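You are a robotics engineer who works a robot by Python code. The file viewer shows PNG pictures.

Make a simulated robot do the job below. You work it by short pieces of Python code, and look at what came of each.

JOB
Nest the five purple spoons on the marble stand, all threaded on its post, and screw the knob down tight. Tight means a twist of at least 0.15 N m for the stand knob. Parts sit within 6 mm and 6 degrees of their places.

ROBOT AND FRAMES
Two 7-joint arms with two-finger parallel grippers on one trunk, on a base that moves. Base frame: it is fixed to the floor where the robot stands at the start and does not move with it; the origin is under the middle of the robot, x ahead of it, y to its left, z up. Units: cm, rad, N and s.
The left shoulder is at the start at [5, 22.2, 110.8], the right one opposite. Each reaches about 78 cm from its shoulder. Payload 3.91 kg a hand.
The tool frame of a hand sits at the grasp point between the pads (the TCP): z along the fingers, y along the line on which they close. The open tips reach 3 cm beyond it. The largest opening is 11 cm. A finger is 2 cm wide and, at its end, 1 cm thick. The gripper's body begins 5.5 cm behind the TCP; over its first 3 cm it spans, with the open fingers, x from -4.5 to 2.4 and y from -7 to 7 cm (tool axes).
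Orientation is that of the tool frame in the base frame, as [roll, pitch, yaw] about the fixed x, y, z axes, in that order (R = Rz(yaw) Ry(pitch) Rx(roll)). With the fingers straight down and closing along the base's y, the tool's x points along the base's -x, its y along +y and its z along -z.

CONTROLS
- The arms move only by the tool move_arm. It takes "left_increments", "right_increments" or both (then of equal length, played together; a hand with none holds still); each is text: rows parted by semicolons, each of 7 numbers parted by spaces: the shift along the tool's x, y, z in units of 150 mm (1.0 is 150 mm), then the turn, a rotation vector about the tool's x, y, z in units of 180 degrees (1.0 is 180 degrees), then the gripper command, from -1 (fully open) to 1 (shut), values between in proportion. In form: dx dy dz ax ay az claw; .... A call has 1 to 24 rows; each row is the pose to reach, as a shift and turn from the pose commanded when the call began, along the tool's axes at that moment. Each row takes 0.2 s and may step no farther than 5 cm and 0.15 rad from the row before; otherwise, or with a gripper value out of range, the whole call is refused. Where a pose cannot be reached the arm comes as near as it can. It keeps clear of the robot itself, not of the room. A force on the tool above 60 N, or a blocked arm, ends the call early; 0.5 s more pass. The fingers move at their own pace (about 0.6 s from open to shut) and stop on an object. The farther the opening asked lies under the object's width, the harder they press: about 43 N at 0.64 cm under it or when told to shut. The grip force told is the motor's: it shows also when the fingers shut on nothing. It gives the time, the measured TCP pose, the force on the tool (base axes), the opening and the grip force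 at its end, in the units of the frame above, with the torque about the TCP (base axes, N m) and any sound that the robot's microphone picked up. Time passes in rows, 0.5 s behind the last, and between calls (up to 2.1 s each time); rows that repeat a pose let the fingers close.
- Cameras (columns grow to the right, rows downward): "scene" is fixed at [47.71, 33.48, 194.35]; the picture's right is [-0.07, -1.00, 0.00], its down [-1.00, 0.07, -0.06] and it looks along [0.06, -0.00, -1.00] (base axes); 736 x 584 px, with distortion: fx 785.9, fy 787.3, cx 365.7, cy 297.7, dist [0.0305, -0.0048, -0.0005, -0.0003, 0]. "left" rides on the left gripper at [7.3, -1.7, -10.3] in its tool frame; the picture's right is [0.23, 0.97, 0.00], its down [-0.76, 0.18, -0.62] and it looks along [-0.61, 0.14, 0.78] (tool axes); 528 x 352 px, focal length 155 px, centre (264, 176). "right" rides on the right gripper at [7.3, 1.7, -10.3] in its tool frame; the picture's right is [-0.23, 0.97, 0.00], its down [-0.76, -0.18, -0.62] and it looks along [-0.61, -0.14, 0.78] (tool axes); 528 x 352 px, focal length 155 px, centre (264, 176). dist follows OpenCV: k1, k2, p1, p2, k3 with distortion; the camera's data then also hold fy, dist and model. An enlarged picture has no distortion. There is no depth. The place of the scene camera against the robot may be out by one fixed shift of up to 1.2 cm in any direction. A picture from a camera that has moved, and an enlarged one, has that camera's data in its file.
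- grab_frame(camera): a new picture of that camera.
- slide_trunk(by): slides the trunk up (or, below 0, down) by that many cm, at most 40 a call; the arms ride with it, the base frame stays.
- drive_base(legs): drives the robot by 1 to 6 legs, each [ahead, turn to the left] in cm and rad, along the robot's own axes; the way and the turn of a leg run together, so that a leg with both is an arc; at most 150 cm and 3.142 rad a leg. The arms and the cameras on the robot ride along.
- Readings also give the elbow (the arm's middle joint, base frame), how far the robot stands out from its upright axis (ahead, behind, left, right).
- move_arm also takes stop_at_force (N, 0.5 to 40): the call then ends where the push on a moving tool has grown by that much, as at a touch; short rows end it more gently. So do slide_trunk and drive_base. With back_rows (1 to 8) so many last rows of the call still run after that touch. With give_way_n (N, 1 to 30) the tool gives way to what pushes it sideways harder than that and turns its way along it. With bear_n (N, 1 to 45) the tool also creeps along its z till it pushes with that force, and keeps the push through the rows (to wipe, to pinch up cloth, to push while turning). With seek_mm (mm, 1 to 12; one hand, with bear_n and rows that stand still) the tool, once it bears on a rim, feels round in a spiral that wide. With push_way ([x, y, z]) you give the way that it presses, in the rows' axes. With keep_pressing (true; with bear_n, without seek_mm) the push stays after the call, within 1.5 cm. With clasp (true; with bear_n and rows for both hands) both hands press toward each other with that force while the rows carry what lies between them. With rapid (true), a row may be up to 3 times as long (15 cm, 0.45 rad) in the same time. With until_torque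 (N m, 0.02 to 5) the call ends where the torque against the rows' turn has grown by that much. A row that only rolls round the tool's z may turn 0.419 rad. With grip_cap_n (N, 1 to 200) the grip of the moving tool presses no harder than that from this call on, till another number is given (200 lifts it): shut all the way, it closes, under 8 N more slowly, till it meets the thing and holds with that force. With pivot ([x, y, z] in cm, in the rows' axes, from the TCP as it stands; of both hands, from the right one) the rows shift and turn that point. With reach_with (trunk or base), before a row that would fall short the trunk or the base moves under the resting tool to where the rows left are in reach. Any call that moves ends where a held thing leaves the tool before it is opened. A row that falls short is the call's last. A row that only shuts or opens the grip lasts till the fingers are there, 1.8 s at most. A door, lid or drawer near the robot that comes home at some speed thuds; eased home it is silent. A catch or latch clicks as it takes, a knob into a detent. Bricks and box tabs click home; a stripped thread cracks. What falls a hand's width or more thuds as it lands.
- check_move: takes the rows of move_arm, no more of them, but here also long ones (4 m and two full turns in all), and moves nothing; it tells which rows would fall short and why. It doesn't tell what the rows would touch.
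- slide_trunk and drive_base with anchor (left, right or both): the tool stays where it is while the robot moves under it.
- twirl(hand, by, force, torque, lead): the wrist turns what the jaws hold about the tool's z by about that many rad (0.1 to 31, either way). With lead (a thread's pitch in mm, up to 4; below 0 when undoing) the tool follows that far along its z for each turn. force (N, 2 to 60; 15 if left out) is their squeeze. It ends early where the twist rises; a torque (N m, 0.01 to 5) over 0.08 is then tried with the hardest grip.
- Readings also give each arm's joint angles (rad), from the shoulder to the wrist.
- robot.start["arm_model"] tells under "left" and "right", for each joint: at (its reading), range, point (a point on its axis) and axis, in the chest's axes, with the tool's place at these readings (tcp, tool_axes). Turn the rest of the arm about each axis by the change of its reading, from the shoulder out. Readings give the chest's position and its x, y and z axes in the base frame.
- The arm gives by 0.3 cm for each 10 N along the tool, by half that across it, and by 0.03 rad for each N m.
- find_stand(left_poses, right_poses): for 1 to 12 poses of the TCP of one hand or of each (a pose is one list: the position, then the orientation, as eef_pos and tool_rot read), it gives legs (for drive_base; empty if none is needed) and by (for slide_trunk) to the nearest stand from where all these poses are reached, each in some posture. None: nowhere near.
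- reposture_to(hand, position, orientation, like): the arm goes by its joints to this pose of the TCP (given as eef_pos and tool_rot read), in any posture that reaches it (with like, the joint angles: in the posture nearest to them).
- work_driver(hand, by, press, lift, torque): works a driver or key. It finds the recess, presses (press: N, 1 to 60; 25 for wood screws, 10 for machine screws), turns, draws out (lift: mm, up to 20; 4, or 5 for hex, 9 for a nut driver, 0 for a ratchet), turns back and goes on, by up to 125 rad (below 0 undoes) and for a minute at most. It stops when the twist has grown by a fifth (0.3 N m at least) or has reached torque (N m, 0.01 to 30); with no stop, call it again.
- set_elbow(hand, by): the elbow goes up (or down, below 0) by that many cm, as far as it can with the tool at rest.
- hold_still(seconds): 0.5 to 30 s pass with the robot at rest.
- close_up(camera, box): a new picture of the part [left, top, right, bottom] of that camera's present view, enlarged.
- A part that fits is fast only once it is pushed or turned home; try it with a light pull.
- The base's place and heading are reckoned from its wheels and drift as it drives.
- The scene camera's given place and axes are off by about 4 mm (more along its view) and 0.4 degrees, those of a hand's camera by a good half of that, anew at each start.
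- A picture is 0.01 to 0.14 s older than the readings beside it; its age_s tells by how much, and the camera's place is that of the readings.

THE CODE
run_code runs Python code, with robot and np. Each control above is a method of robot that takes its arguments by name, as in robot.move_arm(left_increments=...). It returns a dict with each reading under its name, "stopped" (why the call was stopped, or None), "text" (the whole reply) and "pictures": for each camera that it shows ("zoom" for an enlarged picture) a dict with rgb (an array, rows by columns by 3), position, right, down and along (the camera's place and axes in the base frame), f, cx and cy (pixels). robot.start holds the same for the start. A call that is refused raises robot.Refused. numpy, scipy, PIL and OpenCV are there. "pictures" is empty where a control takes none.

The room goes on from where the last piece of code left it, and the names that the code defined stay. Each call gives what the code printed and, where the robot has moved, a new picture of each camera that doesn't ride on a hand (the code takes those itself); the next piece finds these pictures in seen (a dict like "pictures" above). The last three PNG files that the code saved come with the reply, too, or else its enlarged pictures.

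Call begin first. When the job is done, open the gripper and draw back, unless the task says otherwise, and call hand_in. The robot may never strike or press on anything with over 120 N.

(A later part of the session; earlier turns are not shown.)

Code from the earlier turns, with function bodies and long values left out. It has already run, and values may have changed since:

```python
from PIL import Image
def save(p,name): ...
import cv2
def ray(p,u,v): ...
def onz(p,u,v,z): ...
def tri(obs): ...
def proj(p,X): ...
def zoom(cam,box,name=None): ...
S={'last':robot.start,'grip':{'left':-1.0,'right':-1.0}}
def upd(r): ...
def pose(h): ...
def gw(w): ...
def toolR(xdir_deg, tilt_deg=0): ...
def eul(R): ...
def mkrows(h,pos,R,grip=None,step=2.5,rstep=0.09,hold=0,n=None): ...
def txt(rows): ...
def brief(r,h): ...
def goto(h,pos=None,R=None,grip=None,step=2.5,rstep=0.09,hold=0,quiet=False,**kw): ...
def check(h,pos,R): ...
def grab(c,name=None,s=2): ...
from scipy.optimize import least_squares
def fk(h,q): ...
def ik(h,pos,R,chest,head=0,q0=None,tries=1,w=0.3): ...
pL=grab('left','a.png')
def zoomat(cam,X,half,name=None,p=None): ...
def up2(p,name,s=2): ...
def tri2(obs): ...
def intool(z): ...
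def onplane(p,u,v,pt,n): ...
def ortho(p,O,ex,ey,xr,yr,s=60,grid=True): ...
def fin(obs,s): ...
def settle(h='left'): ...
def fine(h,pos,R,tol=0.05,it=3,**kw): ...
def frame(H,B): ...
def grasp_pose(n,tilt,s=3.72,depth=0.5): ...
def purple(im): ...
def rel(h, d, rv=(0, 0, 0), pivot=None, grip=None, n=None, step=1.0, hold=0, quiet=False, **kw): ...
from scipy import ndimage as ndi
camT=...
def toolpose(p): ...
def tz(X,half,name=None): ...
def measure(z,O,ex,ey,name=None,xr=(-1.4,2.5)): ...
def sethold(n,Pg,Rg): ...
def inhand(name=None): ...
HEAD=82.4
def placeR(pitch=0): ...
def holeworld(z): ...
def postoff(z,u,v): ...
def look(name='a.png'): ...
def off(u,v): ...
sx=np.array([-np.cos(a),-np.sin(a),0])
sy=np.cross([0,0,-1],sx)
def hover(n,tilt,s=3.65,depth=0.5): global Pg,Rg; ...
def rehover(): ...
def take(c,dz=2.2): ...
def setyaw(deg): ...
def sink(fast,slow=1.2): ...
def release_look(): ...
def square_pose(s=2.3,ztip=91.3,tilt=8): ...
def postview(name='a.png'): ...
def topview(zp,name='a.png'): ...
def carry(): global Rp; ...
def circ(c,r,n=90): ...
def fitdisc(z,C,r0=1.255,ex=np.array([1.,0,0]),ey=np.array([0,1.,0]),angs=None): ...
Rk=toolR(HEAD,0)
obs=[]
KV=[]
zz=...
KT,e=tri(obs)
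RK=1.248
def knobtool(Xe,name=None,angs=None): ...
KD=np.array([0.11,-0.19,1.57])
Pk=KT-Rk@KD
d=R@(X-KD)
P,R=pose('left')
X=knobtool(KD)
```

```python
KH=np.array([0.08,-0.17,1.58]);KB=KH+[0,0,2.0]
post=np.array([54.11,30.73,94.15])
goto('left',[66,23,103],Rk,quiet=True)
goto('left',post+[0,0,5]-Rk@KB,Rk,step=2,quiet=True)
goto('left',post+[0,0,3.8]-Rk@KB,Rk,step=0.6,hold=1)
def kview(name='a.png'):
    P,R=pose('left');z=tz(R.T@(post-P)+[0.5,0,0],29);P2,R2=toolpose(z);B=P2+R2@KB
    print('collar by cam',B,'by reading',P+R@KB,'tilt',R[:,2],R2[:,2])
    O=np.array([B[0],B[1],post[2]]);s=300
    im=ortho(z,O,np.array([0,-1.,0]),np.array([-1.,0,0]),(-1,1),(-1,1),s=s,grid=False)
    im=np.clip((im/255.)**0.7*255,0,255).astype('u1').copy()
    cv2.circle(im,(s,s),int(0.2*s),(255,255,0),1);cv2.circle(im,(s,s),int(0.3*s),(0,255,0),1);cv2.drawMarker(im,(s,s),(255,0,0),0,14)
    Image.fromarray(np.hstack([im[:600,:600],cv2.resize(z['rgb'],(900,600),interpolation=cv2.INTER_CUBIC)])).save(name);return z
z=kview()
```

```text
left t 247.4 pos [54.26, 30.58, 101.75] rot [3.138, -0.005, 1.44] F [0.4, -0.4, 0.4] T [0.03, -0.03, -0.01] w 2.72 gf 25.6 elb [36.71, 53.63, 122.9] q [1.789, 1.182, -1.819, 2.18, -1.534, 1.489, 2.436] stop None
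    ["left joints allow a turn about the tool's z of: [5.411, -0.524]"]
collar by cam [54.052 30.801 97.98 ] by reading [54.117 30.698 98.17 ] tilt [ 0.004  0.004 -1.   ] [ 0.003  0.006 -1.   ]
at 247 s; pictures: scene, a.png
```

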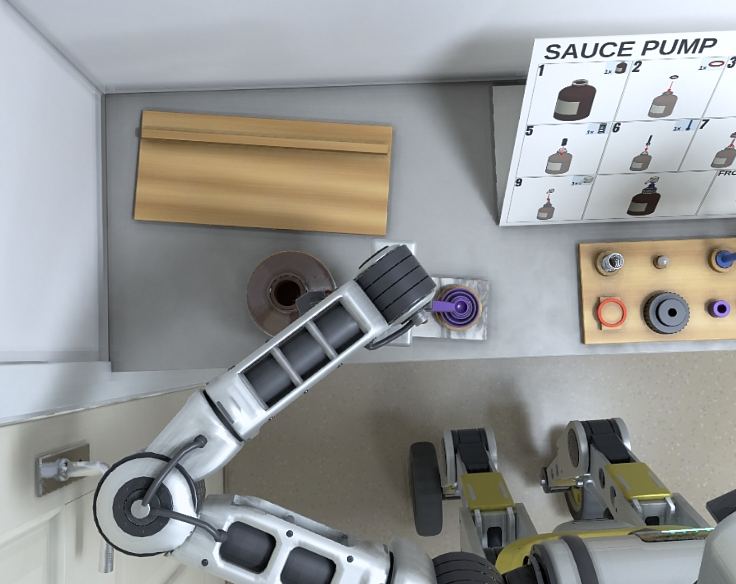

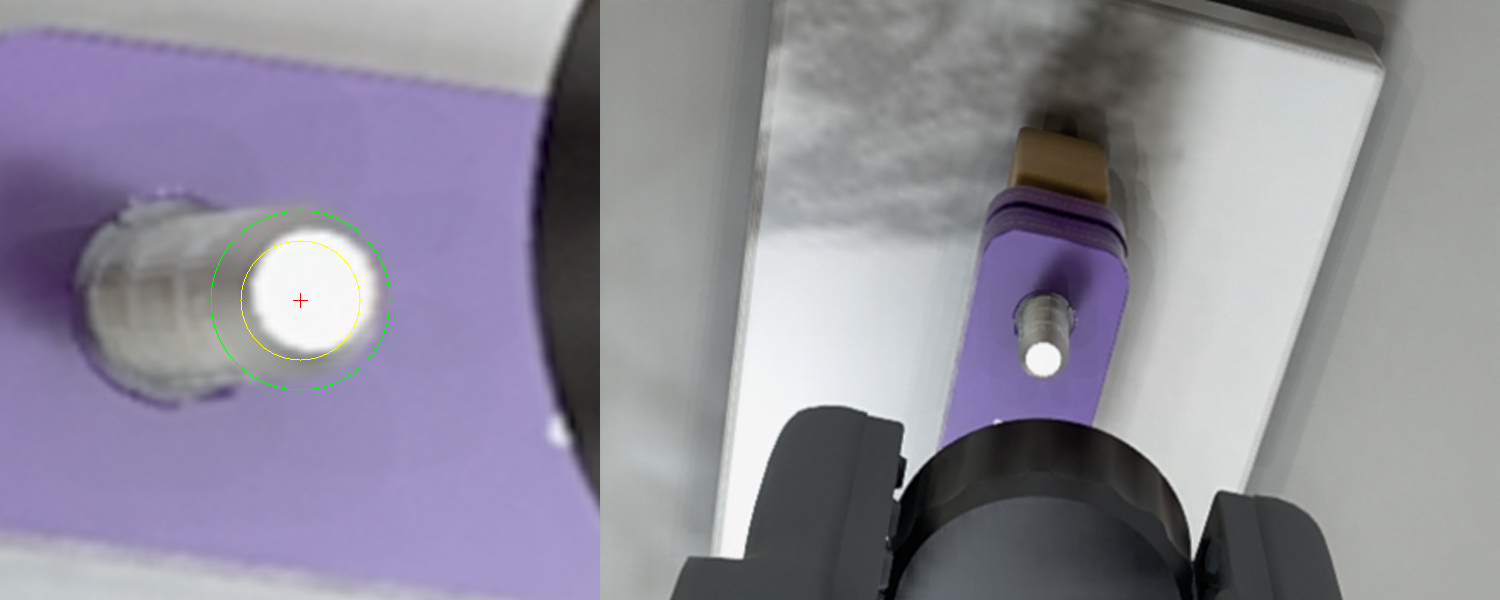

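```python
postseen=onz(z,0,0,0)*0
P2,R2=toolpose(z);B=P2+R2@KB;postseen=np.array([B[0],B[1],post[2]])+off(314,290);print(postseen)
REF=zoomat('left',[54.3,32.3,89.3],36)
def slabview(zz):
    return ortho(zz,[54.1,30.73,89.3],-sy,-sx*-1,(-5,5),(-3.5,1.0),s=100,grid=False)
rel('left',off(314,290)+[0,0,-3.4],step=0.5,hold=1,stop_at_force=3)
CUR=zoomat('left',[54.3,32.3,89.3],40)
Image.fromarray(np.vstack([slabview(REF),slabview(CUR)])).save('a.png');up2(CUR,'b.png')
P2,R2=toolpose(CUR);print(P2+R2@KB)
```

```text
[54.085 30.755 94.15 ]
left t 249.2 pos [54.37, 30.57, 98.39] rot [3.138, -0.003, 1.441] F [0.3, -0.3, -0.2] T [0.01, 0.03, -0.02] w 2.72 gf 25.2 elb [37.0, 53.37, 122.3] q [1.71, 1.171, -1.854, 2.171, -1.618, 1.415, 2.449] stop None
    ["left joints allow a turn about the tool's z of: [5.411, -0.524]"]
[54.219 30.682 94.85 ]
at 249 s; pictures: scene, a.png, b.png
```

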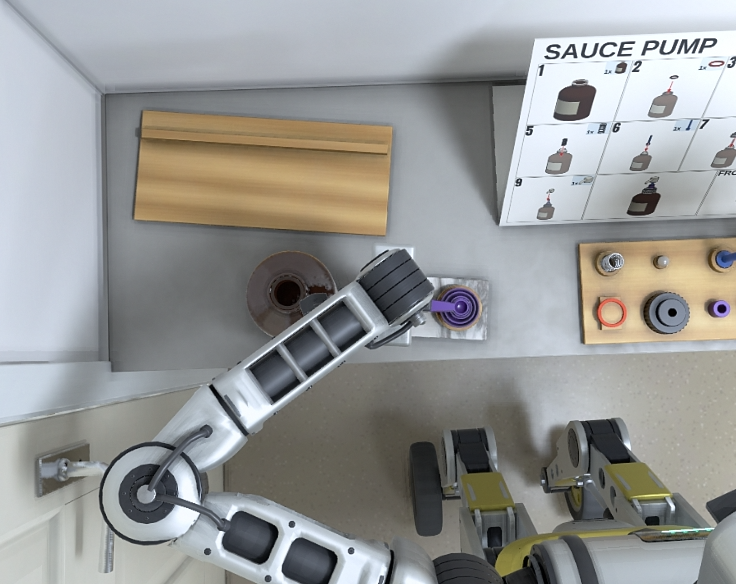

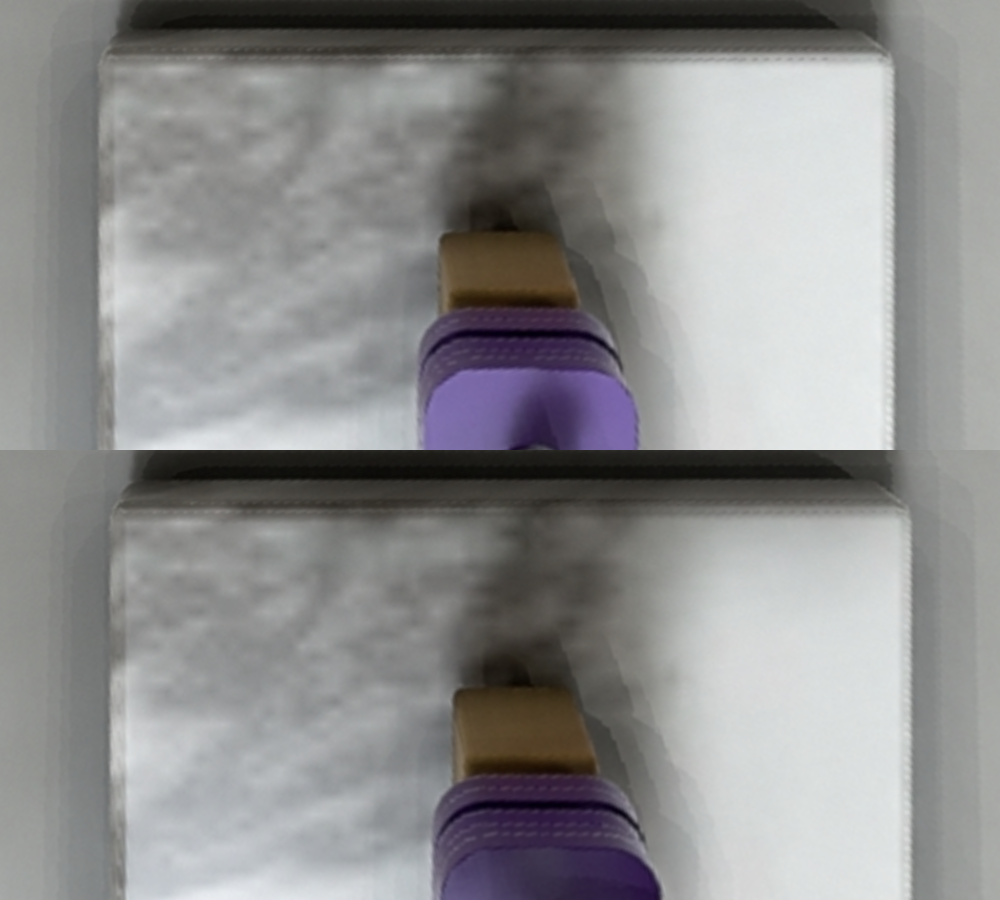

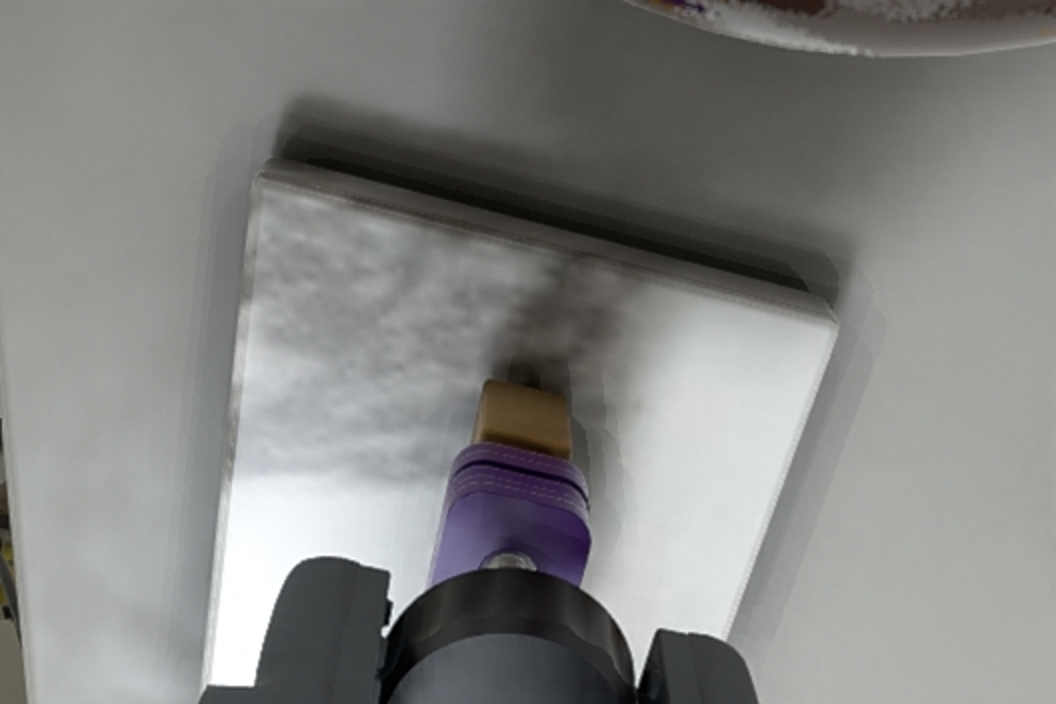

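```python
r=rel('left',[0,0.03,-1.5],step=0.07,stop_at_force=3)
CUR=zoomat('left',[54.3,31.5,91],40);up2(CUR,'a.png')
P2,R2=toolpose(CUR);P,R=pose('left');print(P2+R2@KB,P+R@KB)
X=knobtool(KD,'b.png')
```

```text
left t 254.3 pos [54.3, 30.63, 96.89] rot [3.14, -0.003, 1.44] F [-0.2, 0.0, 0.9] T [0.01, 0.01, 0.0] w 2.72 gf 25.8 elb [37.37, 53.14, 121.42] q [1.674, 1.166, -1.868, 2.161, -1.653, 1.382, 2.449] stop stopped in row 22 (left hand): the force on the tool changed by as much as was asked; the commanded pose now lies on the row's line, as far along as the tool got
    ["left joints allow a turn about the tool's z of: [5.411, -0.524]", "stopped in row 22 (left hand): the force on the tool changed by as much as was asked; the commanded pose now lies on the row's line, as far along as the tool got"]
[54.222 30.685 93.253] [54.149 30.741 93.31 ]
knob in tool [ 0.106 -0.17   1.529] r 1.252 n 50 e 0.000
at 254 s; pictures: scene, a.png, b.png
```

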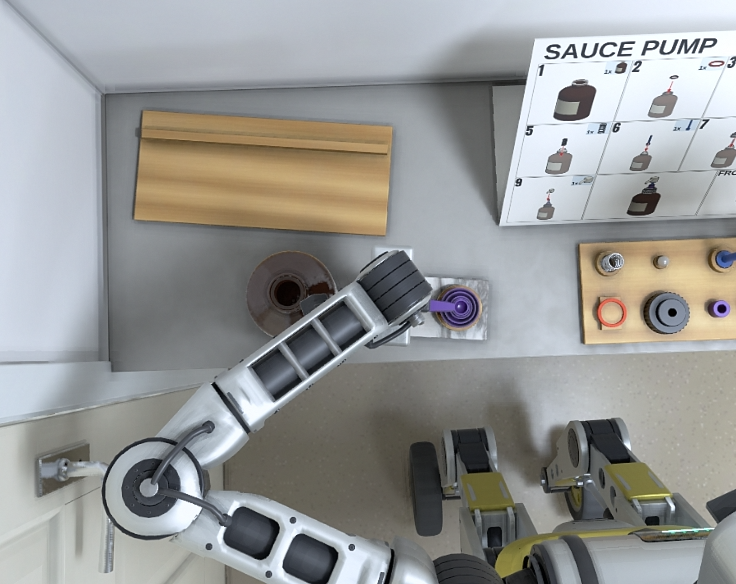

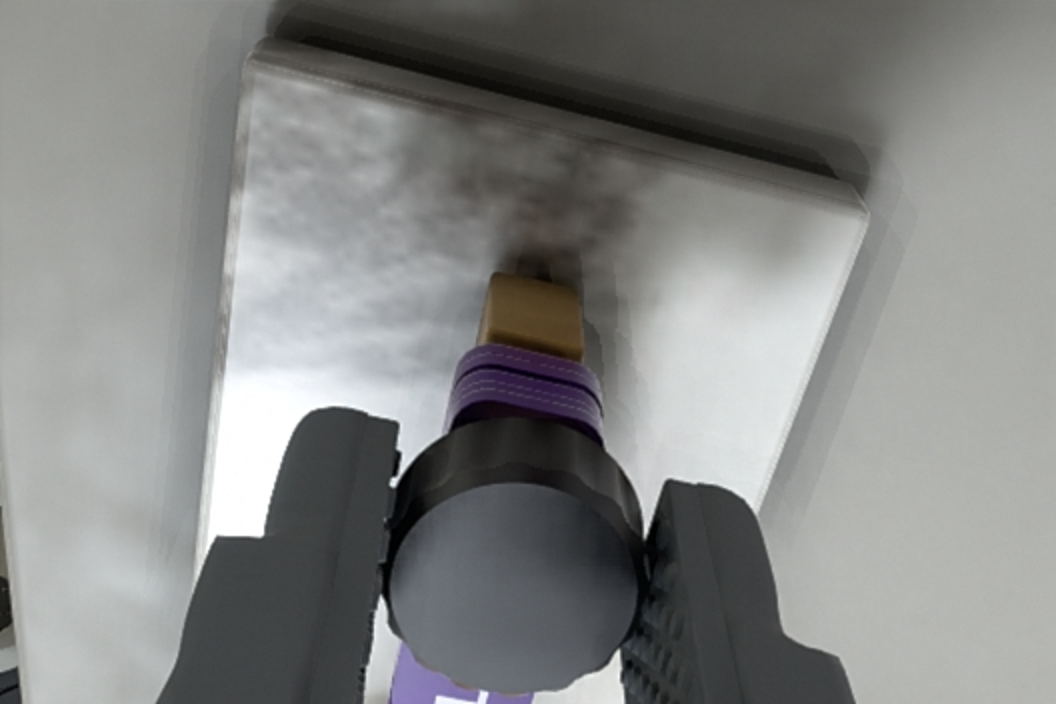

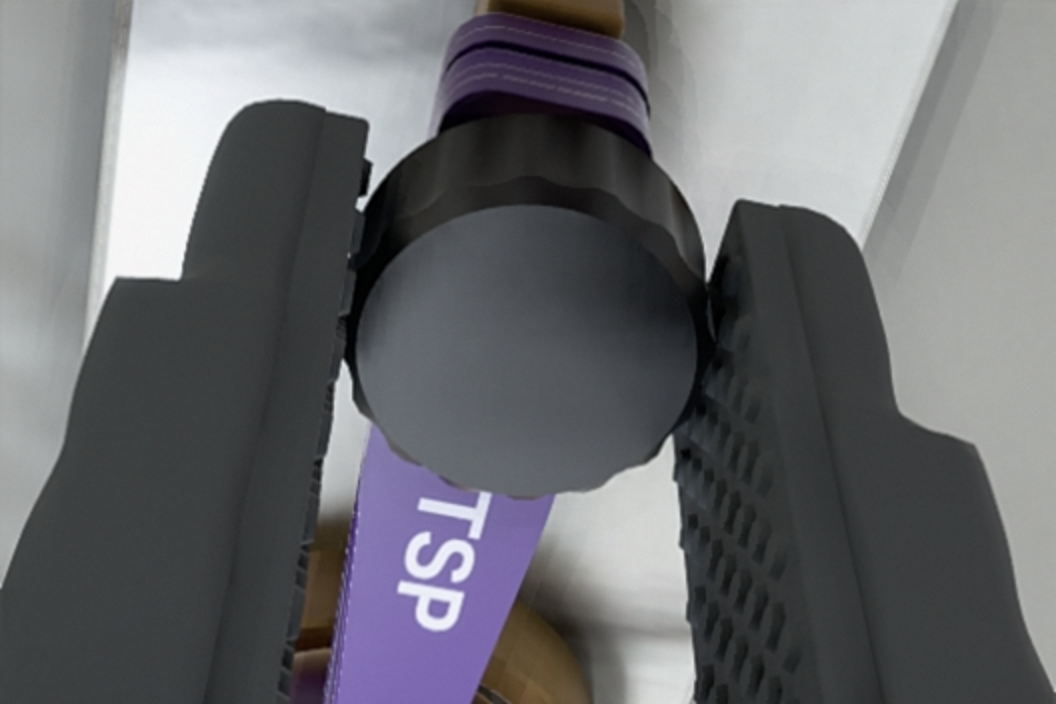

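```python
def spin(ang,step=0.2,lead=0.0,**kw):
    n=int(np.ceil(abs(ang)/step));g=S['grip']['left']
    rows=[[0,0,lead*ang*i/n/(2*np.pi)/15,0,0,ang*i/n/np.pi,g] for i in range(1,n+1)]
    r=upd(robot.move_arm(left_increments=txt(rows),**kw));brief(r,'left');return r
r=rel('left',[0,0,-0.5],step=0.07,stop_at_force=3)
r=spin(2.8,step=0.2,bear_n=3,until_torque=0.1)
CUR=grab('left','a.png');print(toolpose(CUR)[0])
```

```text
left t 255.7 pos [54.3, 30.63, 96.89] rot [3.14, -0.003, 1.441] F [0.2, 0.7, 0.3] T [-0.04, 0.04, 0.02] w 2.72 gf 25.0 elb [37.43, 53.24, 121.61] q [1.674, 1.166, -1.866, 2.161, -1.653, 1.384, 2.449] stop stopped in row 5 (left hand): the force on the tool changed by as much as was asked; the commanded pose now lies on the row's line, as far along as the tool got
    ["left joints allow a turn about the tool's z of: [5.411, -0.524]", "stopped in row 5 (left hand): the force on the tool changed by as much as was asked; the commanded pose now lies on the row's line, as far along as the tool got"]
left t 258.9 pos [54.3, 30.65, 96.85] rot [-3.139, 0.002, -1.364] F [0.3, 1.1, 3.2] T [-0.03, 0.02, 0.04] w 2.72 gf 25.4 elb [37.33, 53.32, 120.63] q [1.599, 1.173, -1.782, 2.159, -1.667, 1.412, -0.361] stop None
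    ["left joints allow a turn about the tool's z of: [2.618, -3.316]"]
[54.303 30.686 96.915]
at 259 s; pictures: scene, a.png
```

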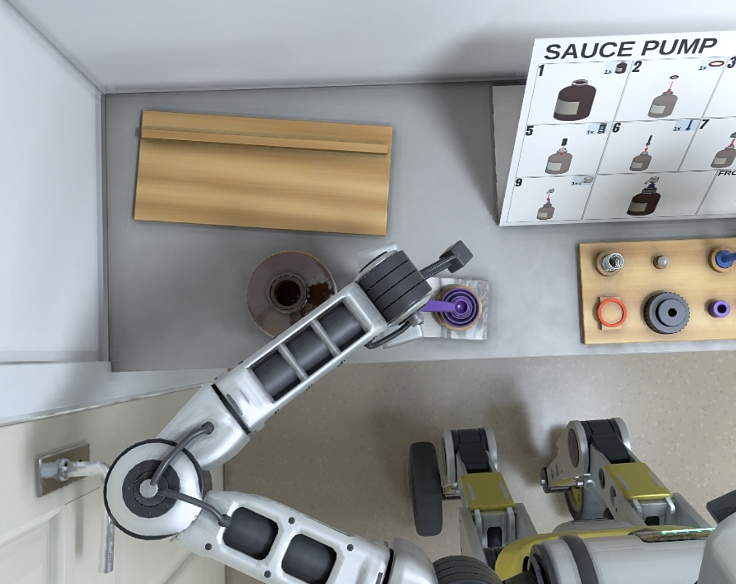

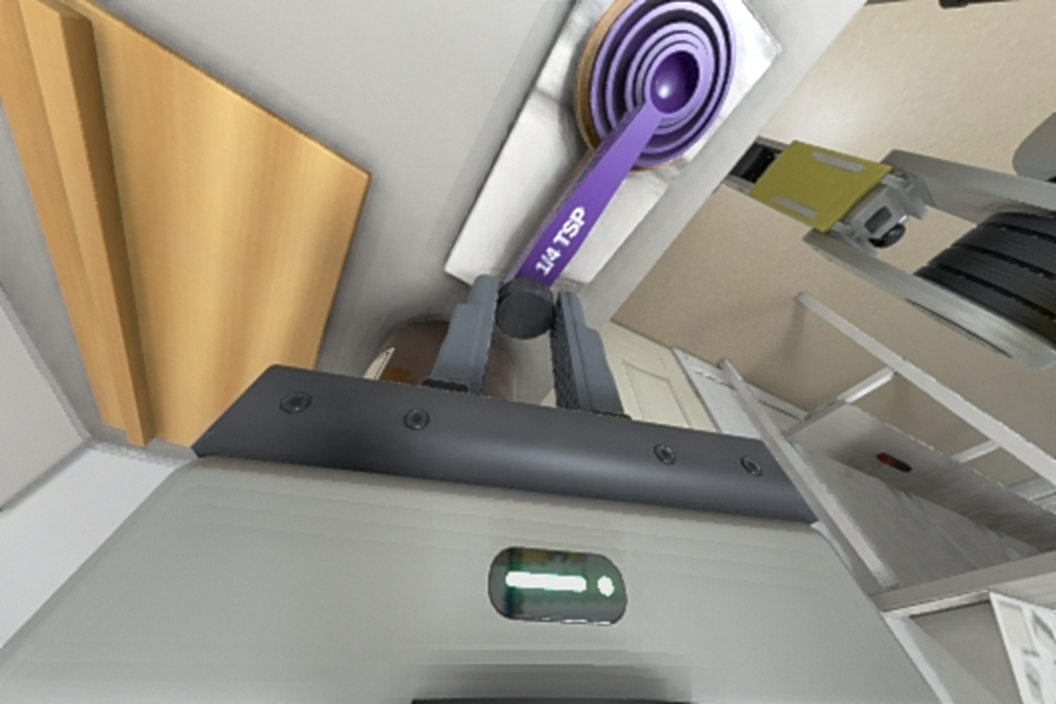

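```python
r=upd(robot.twirl(hand='left',by=12.6,force=15,torque=0.07,lead=1.0));brief(r,'left')
S['grip']['left']=gw(r['left_grip_width'])
X=knobtool(KD,'a.png');CUR=grab('left','b.png');P2,R2=toolpose(CUR);print(P2+R2@X)
```

```text
left t 303.7 pos [54.39, 30.53, 96.61] rot [-3.14, 0.008, -1.406] F [-0.5, -0.7, 0.0] T [-0.02, 0.03, 0.01] w 4.23 gf 0.1 elb [36.24, 53.29, 113.44] q [0.979, 1.133, -1.075, 2.157, -1.801, 1.669, -0.443] stop None
    ['fingers rolled: 12.601', 'strokes: 6']
knob in tool [ 0.127 -0.17   1.542] r 1.251 n 33 e 0.000
[54.546 30.702 95.146]
at 304 s; pictures: scene, a.png, b.png
```

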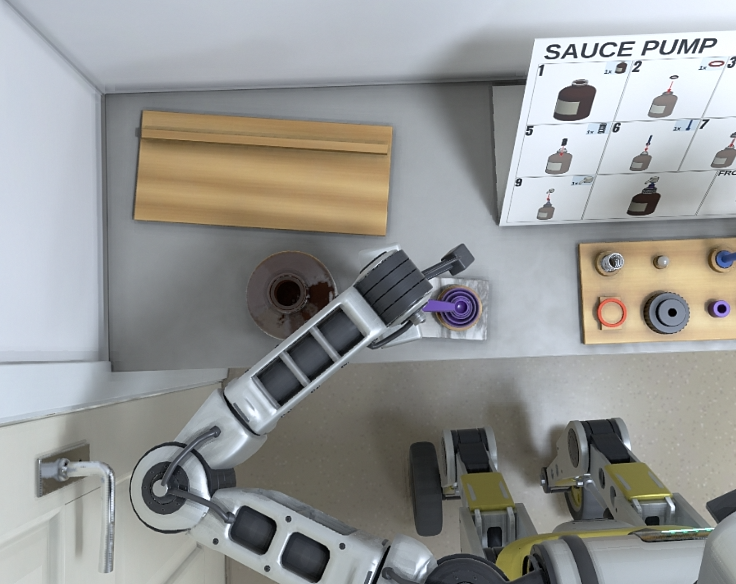

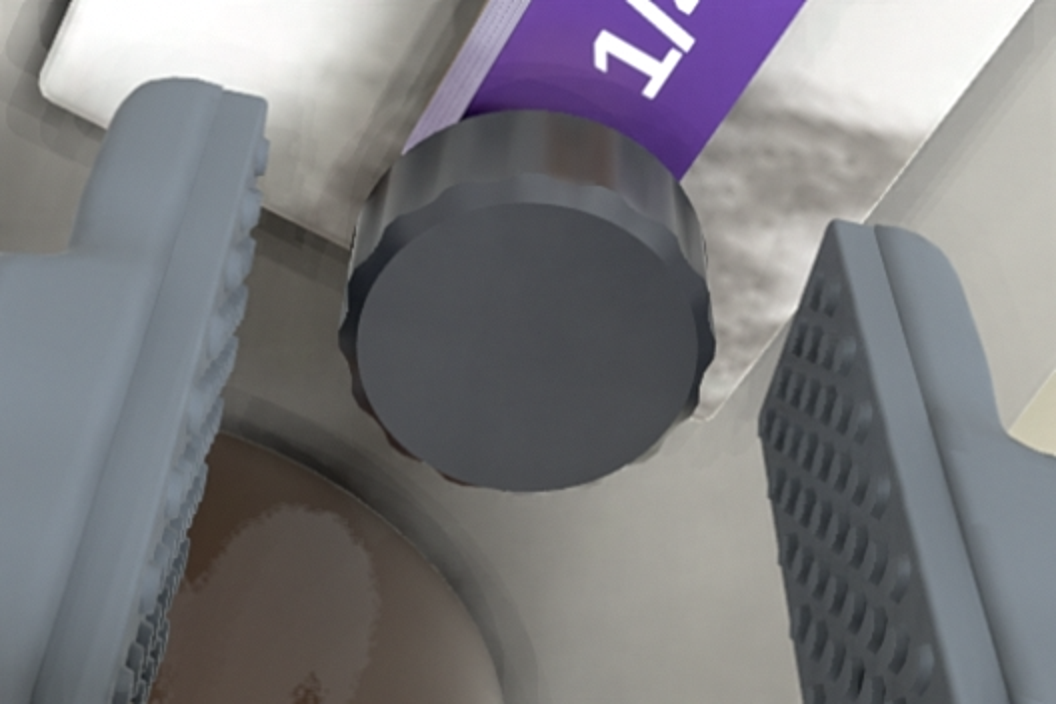

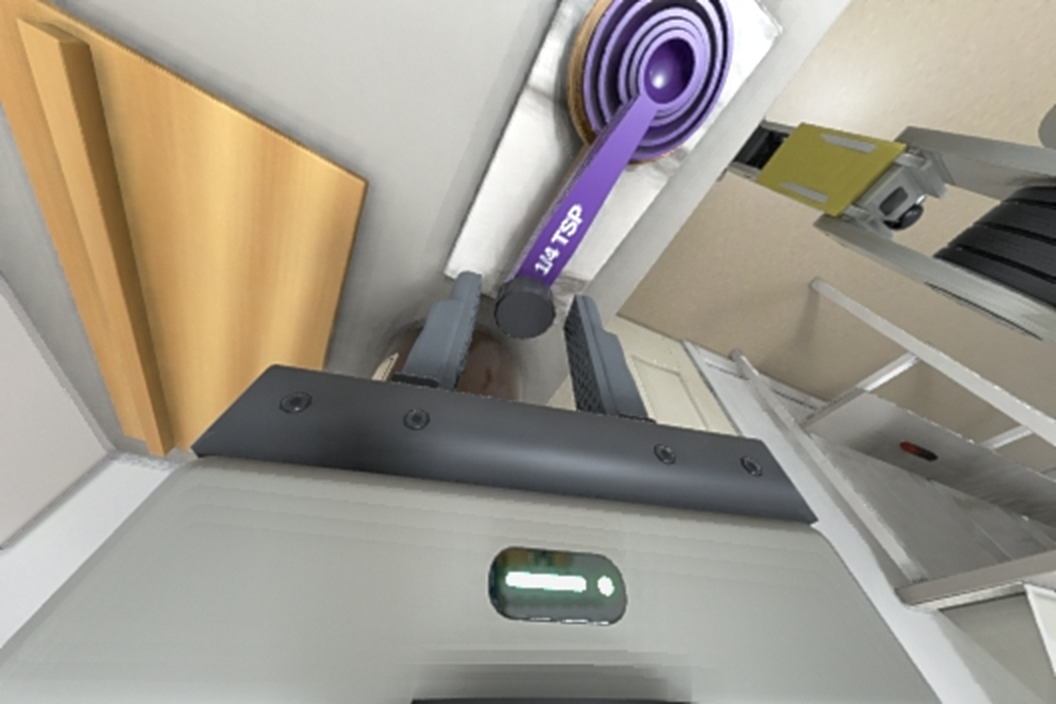

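```python
r=upd(robot.set_elbow(hand='left',by=9));brief(r,'left')
X=knobtool(KD)
r=upd(robot.twirl(hand='left',by=12.6,force=15,torque=0.07,lead=1.0));brief(r,'left')
S['grip']['left']=gw(r['left_grip_width'])
X=knobtool(KD,'a.png');CUR=grab('left','b.png');P2,R2=toolpose(CUR);print(P2+R2@X)
```

```text
left t 305.6 pos [54.41, 30.48, 96.59] rot [-3.14, 0.008, -1.406] F [-0.8, 0.1, -0.3] T [-0.01, 0.02, 0.0] w 4.23 gf 0.0 elb [38.08, 52.97, 122.69] q [1.712, 1.148, -1.939, 2.154, -1.658, 1.347, -0.393] stop None
knob in tool [ 0.065 -0.137  1.569] r 1.248 n 35 e 0.005
left t 344.4 pos [54.28, 30.56, 96.57] rot [3.132, -0.001, -2.539] F [0.6, 0.5, -0.5] T [0.02, -0.03, -0.03] w 4.22 gf 0.0 elb [36.89, 53.44, 116.67] q [1.215, 1.164, -1.372, 2.152, -1.758, 1.548, -1.553] stop the twist at the wrist rose to the torque asked for
    ['fingers rolled: 8.168', 'strokes: 5', 'stopped: the twist at the wrist rose to the torque asked for']
knob in tool [ 0.074 -0.166  1.557] r 1.249 n 27 e 0.004
[54.355 30.469 94.949]
at 344 s; pictures: scene, a.png, b.png
```

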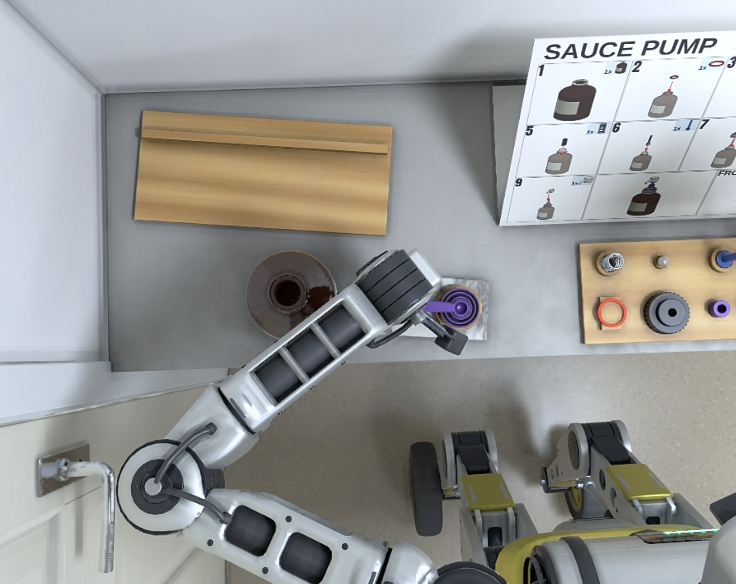

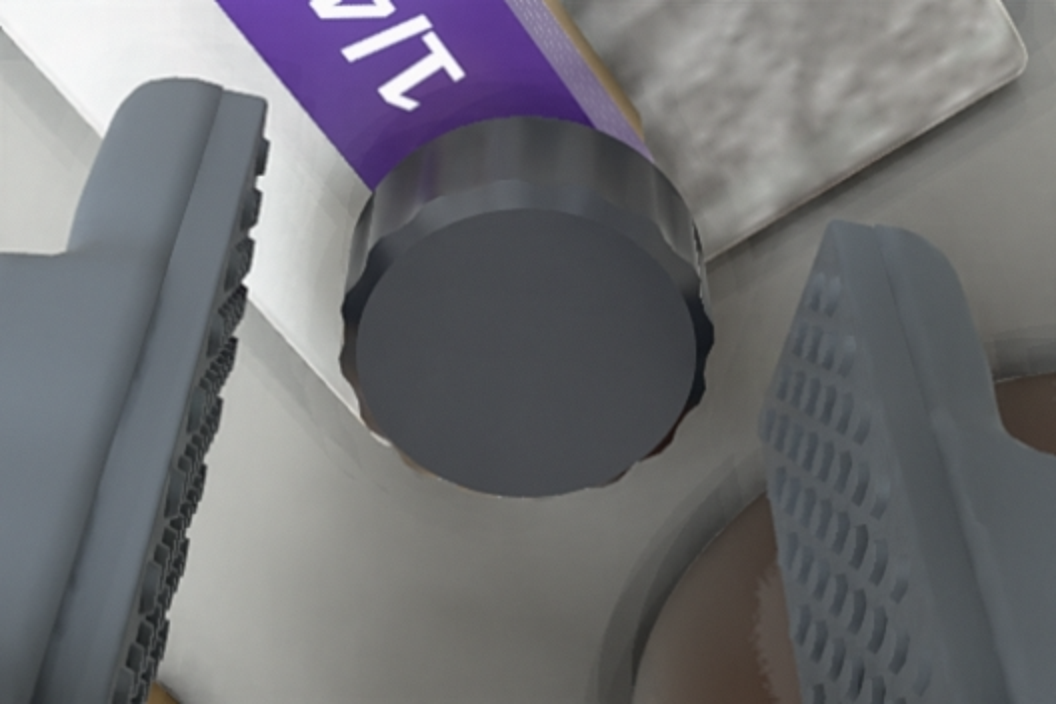

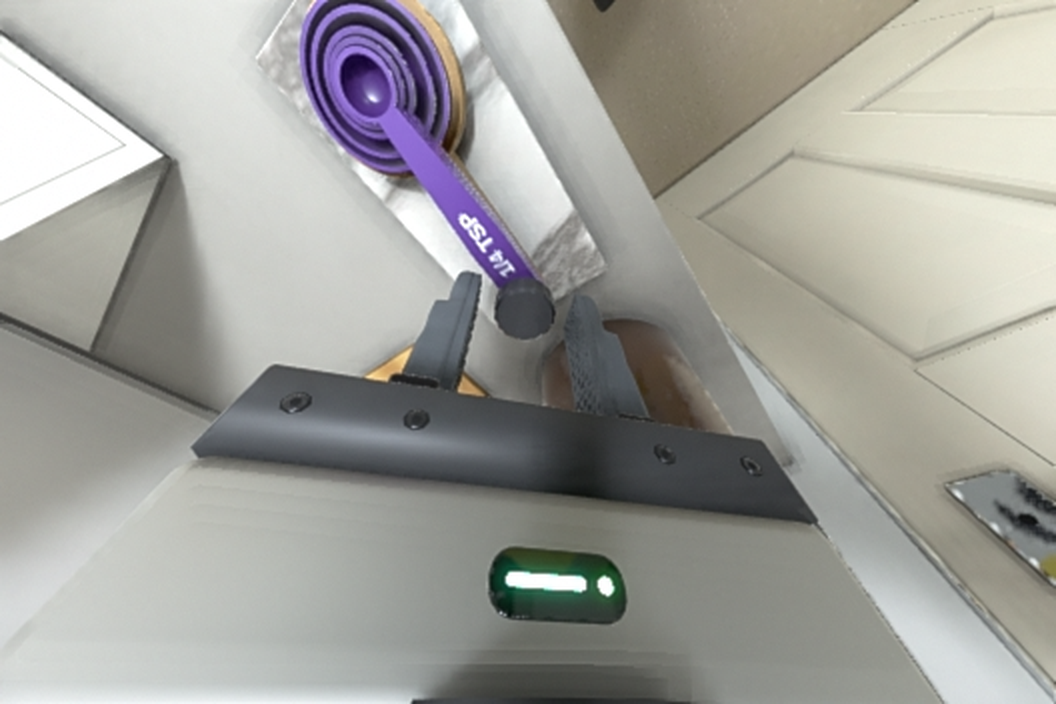

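```python
r=upd(robot.set_elbow(hand='left',by=5))
r=spin(-1.0,step=0.2)
X=knobtool(KD);P,R=pose('left');d=R@(X-KH);print(d)
if np.linalg.norm(d[:2])>0.04: rel('left',[d[0],d[1],0],quiet=True,hold=1)
def tq(n=4):
    T=[];Fs=[]
    for i in range(n):
        r=upd(robot.hold_still(seconds=0.5));T.append(r['left_torque']);Fs.append(r['left_wrist_force'])
    return np.mean(T,0),np.mean(Fs,0)
T0=tq(6);print('open',T0)
S0=zoom('scene',[420,260,510,350])
rel('left',[0,0,0],grip=1.0,grip_cap_n=45)
print('closed',tq())
for i in range(8):
    r=robot.move_arm(left_increments=txt([[0,0,0,0,0,0.02/np.pi,1],[0,0,0,0,0,0.04/np.pi,1]]));upd(r)
    t,f=tq(3);print(i,'yaw',r['left_tool_rot'][2],'T',t,'F',f,r['stopped'],[l for l in r['text'].split('\n') if 'sound' in l or 'heard' in l])
    if abs(t[2]-T0[0][2])>0.2: break
S1=zoom('scene',[420,260,510,350]);Image.fromarray(np.hstack([S0['rgb'],S1['rgb']])).save('a.png');CUR=grab('left','b.png')
```

```text
left t 347.1 pos [54.34, 30.6, 96.45] rot [3.136, 0.009, -1.537] F [0.0, 0.3, 0.6] T [-0.01, -0.04, -0.01] w 4.22 gf 0.0 elb [37.62, 53.2, 121.39] q [1.578, 1.157, -1.813, 2.147, -1.698, 1.382, -0.525] stop None
    ["left joints allow a turn about the tool's z of: [2.443, -3.491]"]
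knob in tool [ 0.049 -0.175  1.494] r 1.256 n 36 e 0.004
[0.004 0.03  0.086]
open (array([-0.012,  0.007,  0.003]), array([0.317, 0.183, 0.017]))
left t 351.0 pos [54.34, 30.6, 96.46] rot [3.136, 0.01, -1.541] F [-0.1, 0.2, -0.4] T [-0.01, -0.06, -0.01] w 2.68 gf 43.5 elb [37.62, 53.2, 121.39] q [1.578, 1.157, -1.813, 2.147, -1.698, 1.382, -0.531] stop None
    ["left joints allow a turn about the tool's z of: [2.443, -3.491]"]
closed (array([ 0.01 , -0.023,  0.01 ]), array([-0.2  , -0.225, -0.2  ]))
0 yaw -1.575 T [ 0.003 -0.003  0.017] F [-0.6    0.067  0.867] None []
1 yaw -1.615 T [ 0.033 -0.03   0.013] F [-0.367 -0.2   -0.333] None []
2 yaw -1.65 T [ 0.023 -0.007  0.027] F [ 0.2   -0.233  0.1  ] None []
3 yaw -1.689 T [ 0.    -0.117  0.027] F [-0.567  0.3    0.   ] None []
4 yaw -1.739 T [-0.01  -0.183  0.023] F [ 1.267  0.    -0.1  ] None []
5 yaw -1.776 T [ 0.087 -0.063 -0.02 ] F [-0.033 -0.767 -0.8  ] None []
6 yaw -1.816 T [ 0.13  -0.08   0.043] F [ 0.     1.    -0.767] None []
7 yaw -1.853 T [-0.1   -0.117  0.037] F [ 0.633 -0.933 -0.233] None []
at 371 s; pictures: scene, a.png, b.png
```

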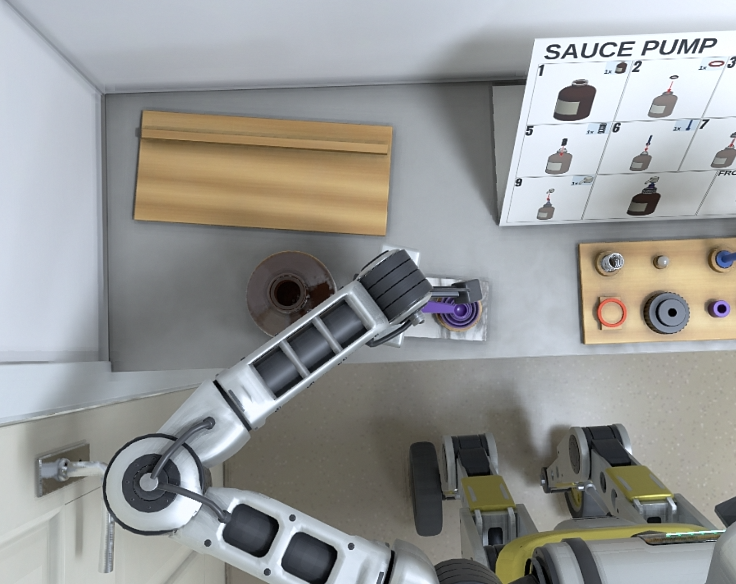

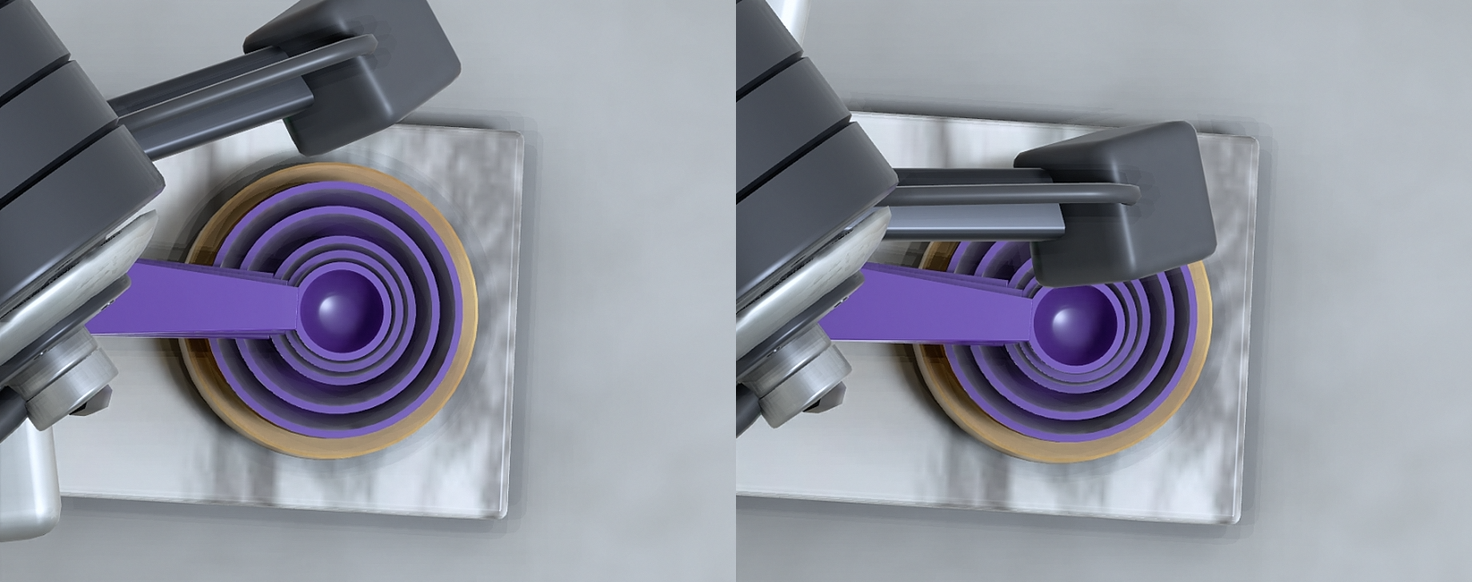

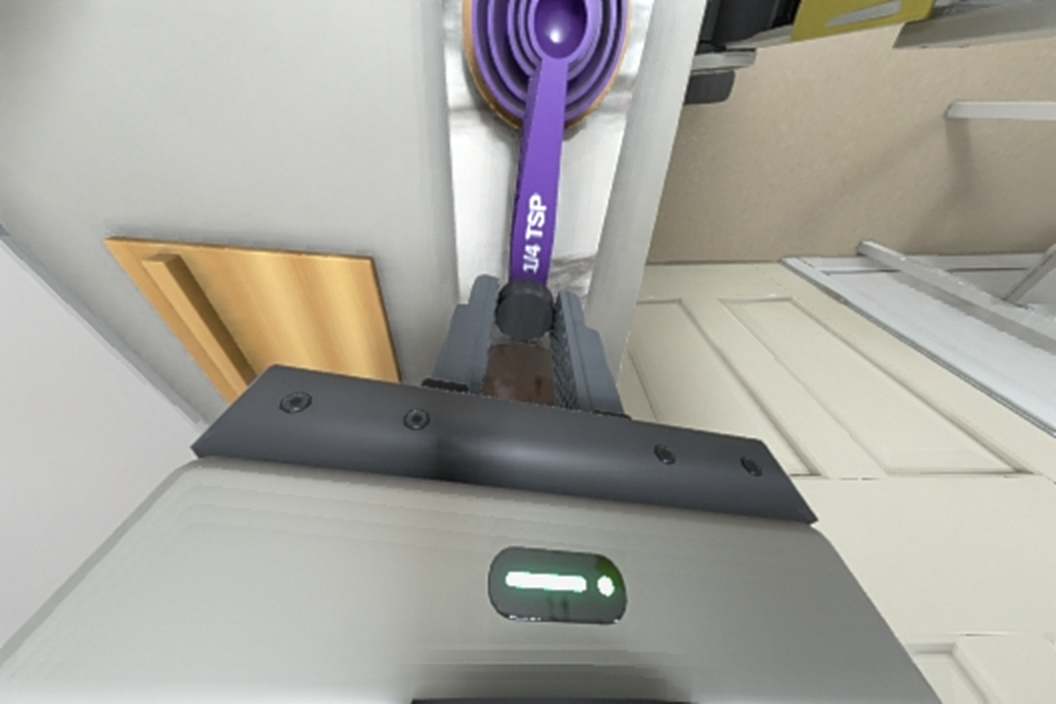

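```python
rel('left',[0,0,0],grip=gw(4.3),quiet=True)
P,R=pose('left');yaw=np.arctan2(R[1,0],R[0,0])
r=spin(-(np.radians(75)-yaw),step=0.2)
X=knobtool(KD)
Rr=toolR(HEAD,50);tipR=np.array([54.3,30.6,92.9])+5.8*sx
PR=tipR-Rr@np.array([-1.0,0,2.95]);print(PR)
chest=np.array(S['last']['chest position']);q=S['last']['right_joint angles']
for p,Rx in [([48,-12,120],toolR(130,15)),([48,-5,118],toolR(82.4,25)),([51,12,108],toolR(82.4,45)),(PR+[0,0,3],Rr),(PR,Rr)]:
    o=ik('right',p,Rx,chest,q0=q,tries=1)[0];q=o[2];print(p,'e %.2f mar %.2f'%o[:2],o[2],o[3])
```

```text
left t 375.7 pos [54.29, 30.53, 96.57] rot [-3.132, -0.006, 1.313] F [-0.1, -0.6, 0.7] T [0.0, 0.01, 0.0] w 4.28 gf 0.1 elb [37.4, 53.32, 120.18] q [1.459, 1.162, -1.677, 2.143, -1.721, 1.431, 2.316] stop None
    ["left joints allow a turn about the tool's z of: [5.236, -0.698]"]
knob in tool [ 0.21  -0.189  1.516] r 1.254 n 53 e 0.000
[53.319 23.248 95.562]
[48, -12, 120] e 0.00 mar 0.36 [ 2.132  0.983 -1.602  2.115 -0.84   1.65  -1.056] [ 38.853 -40.979 131.548]
[48, -5, 118] e 0.00 mar 0.20 [ 1.926  0.954 -1.396  2.309 -1.09   1.328 -0.018] [ 40.969 -40.458 128.8  ]
[51, 12, 108] e 0.00 mar 0.32 [ 1.407  0.503 -1.43   2.192 -1.858  0.942  0.289] [ 50.156 -29.936 117.791]
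[53.319 23.248 98.562] e 0.00 mar 0.56 [ 1.13   0.156 -1.51   1.785 -2.172  0.79   0.225] [ 50.361 -19.993 109.355]
[53.319 23.248 95.562] e 0.00 mar 0.56 [ 1.033  0.154 -1.5    1.741 -2.219  0.773  0.159] [ 49.039 -19.935 106.836]
at 376 s; pictures: scene, 434_zoom.png
```

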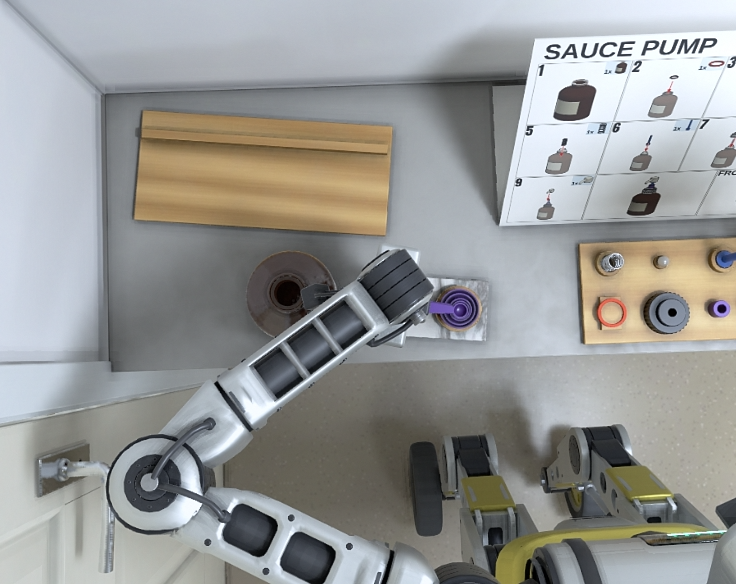

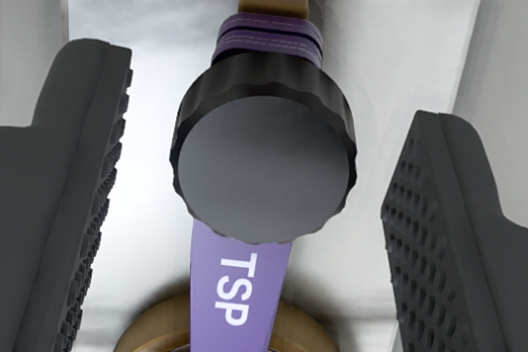

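```python
pR0=grab('right','a.png')
r=goto('right',[48,-12,121],toolR(130,15),grip=1.0,grip_cap_n=20)
pR1=grab('right','b.png')
up2(pL,'c.png')
```

```text
right t 378.2 pos [47.99, -11.93, 121.09] rot [-3.141, -0.258, 2.266] F [-0.7, -0.1, 0.5] T [0.0, -0.02, 0.01] w 6.23 gf 0.0 elb [38.12, -40.65, 133.45] q [2.251, 0.944, -1.705, 2.082, -0.785, 1.627, -1.091] stop None
    ["right joints allow a turn about the tool's z of: [4.538, -2.094]"]
at 379 s; pictures: scene, a.png, b.png, c.png
```

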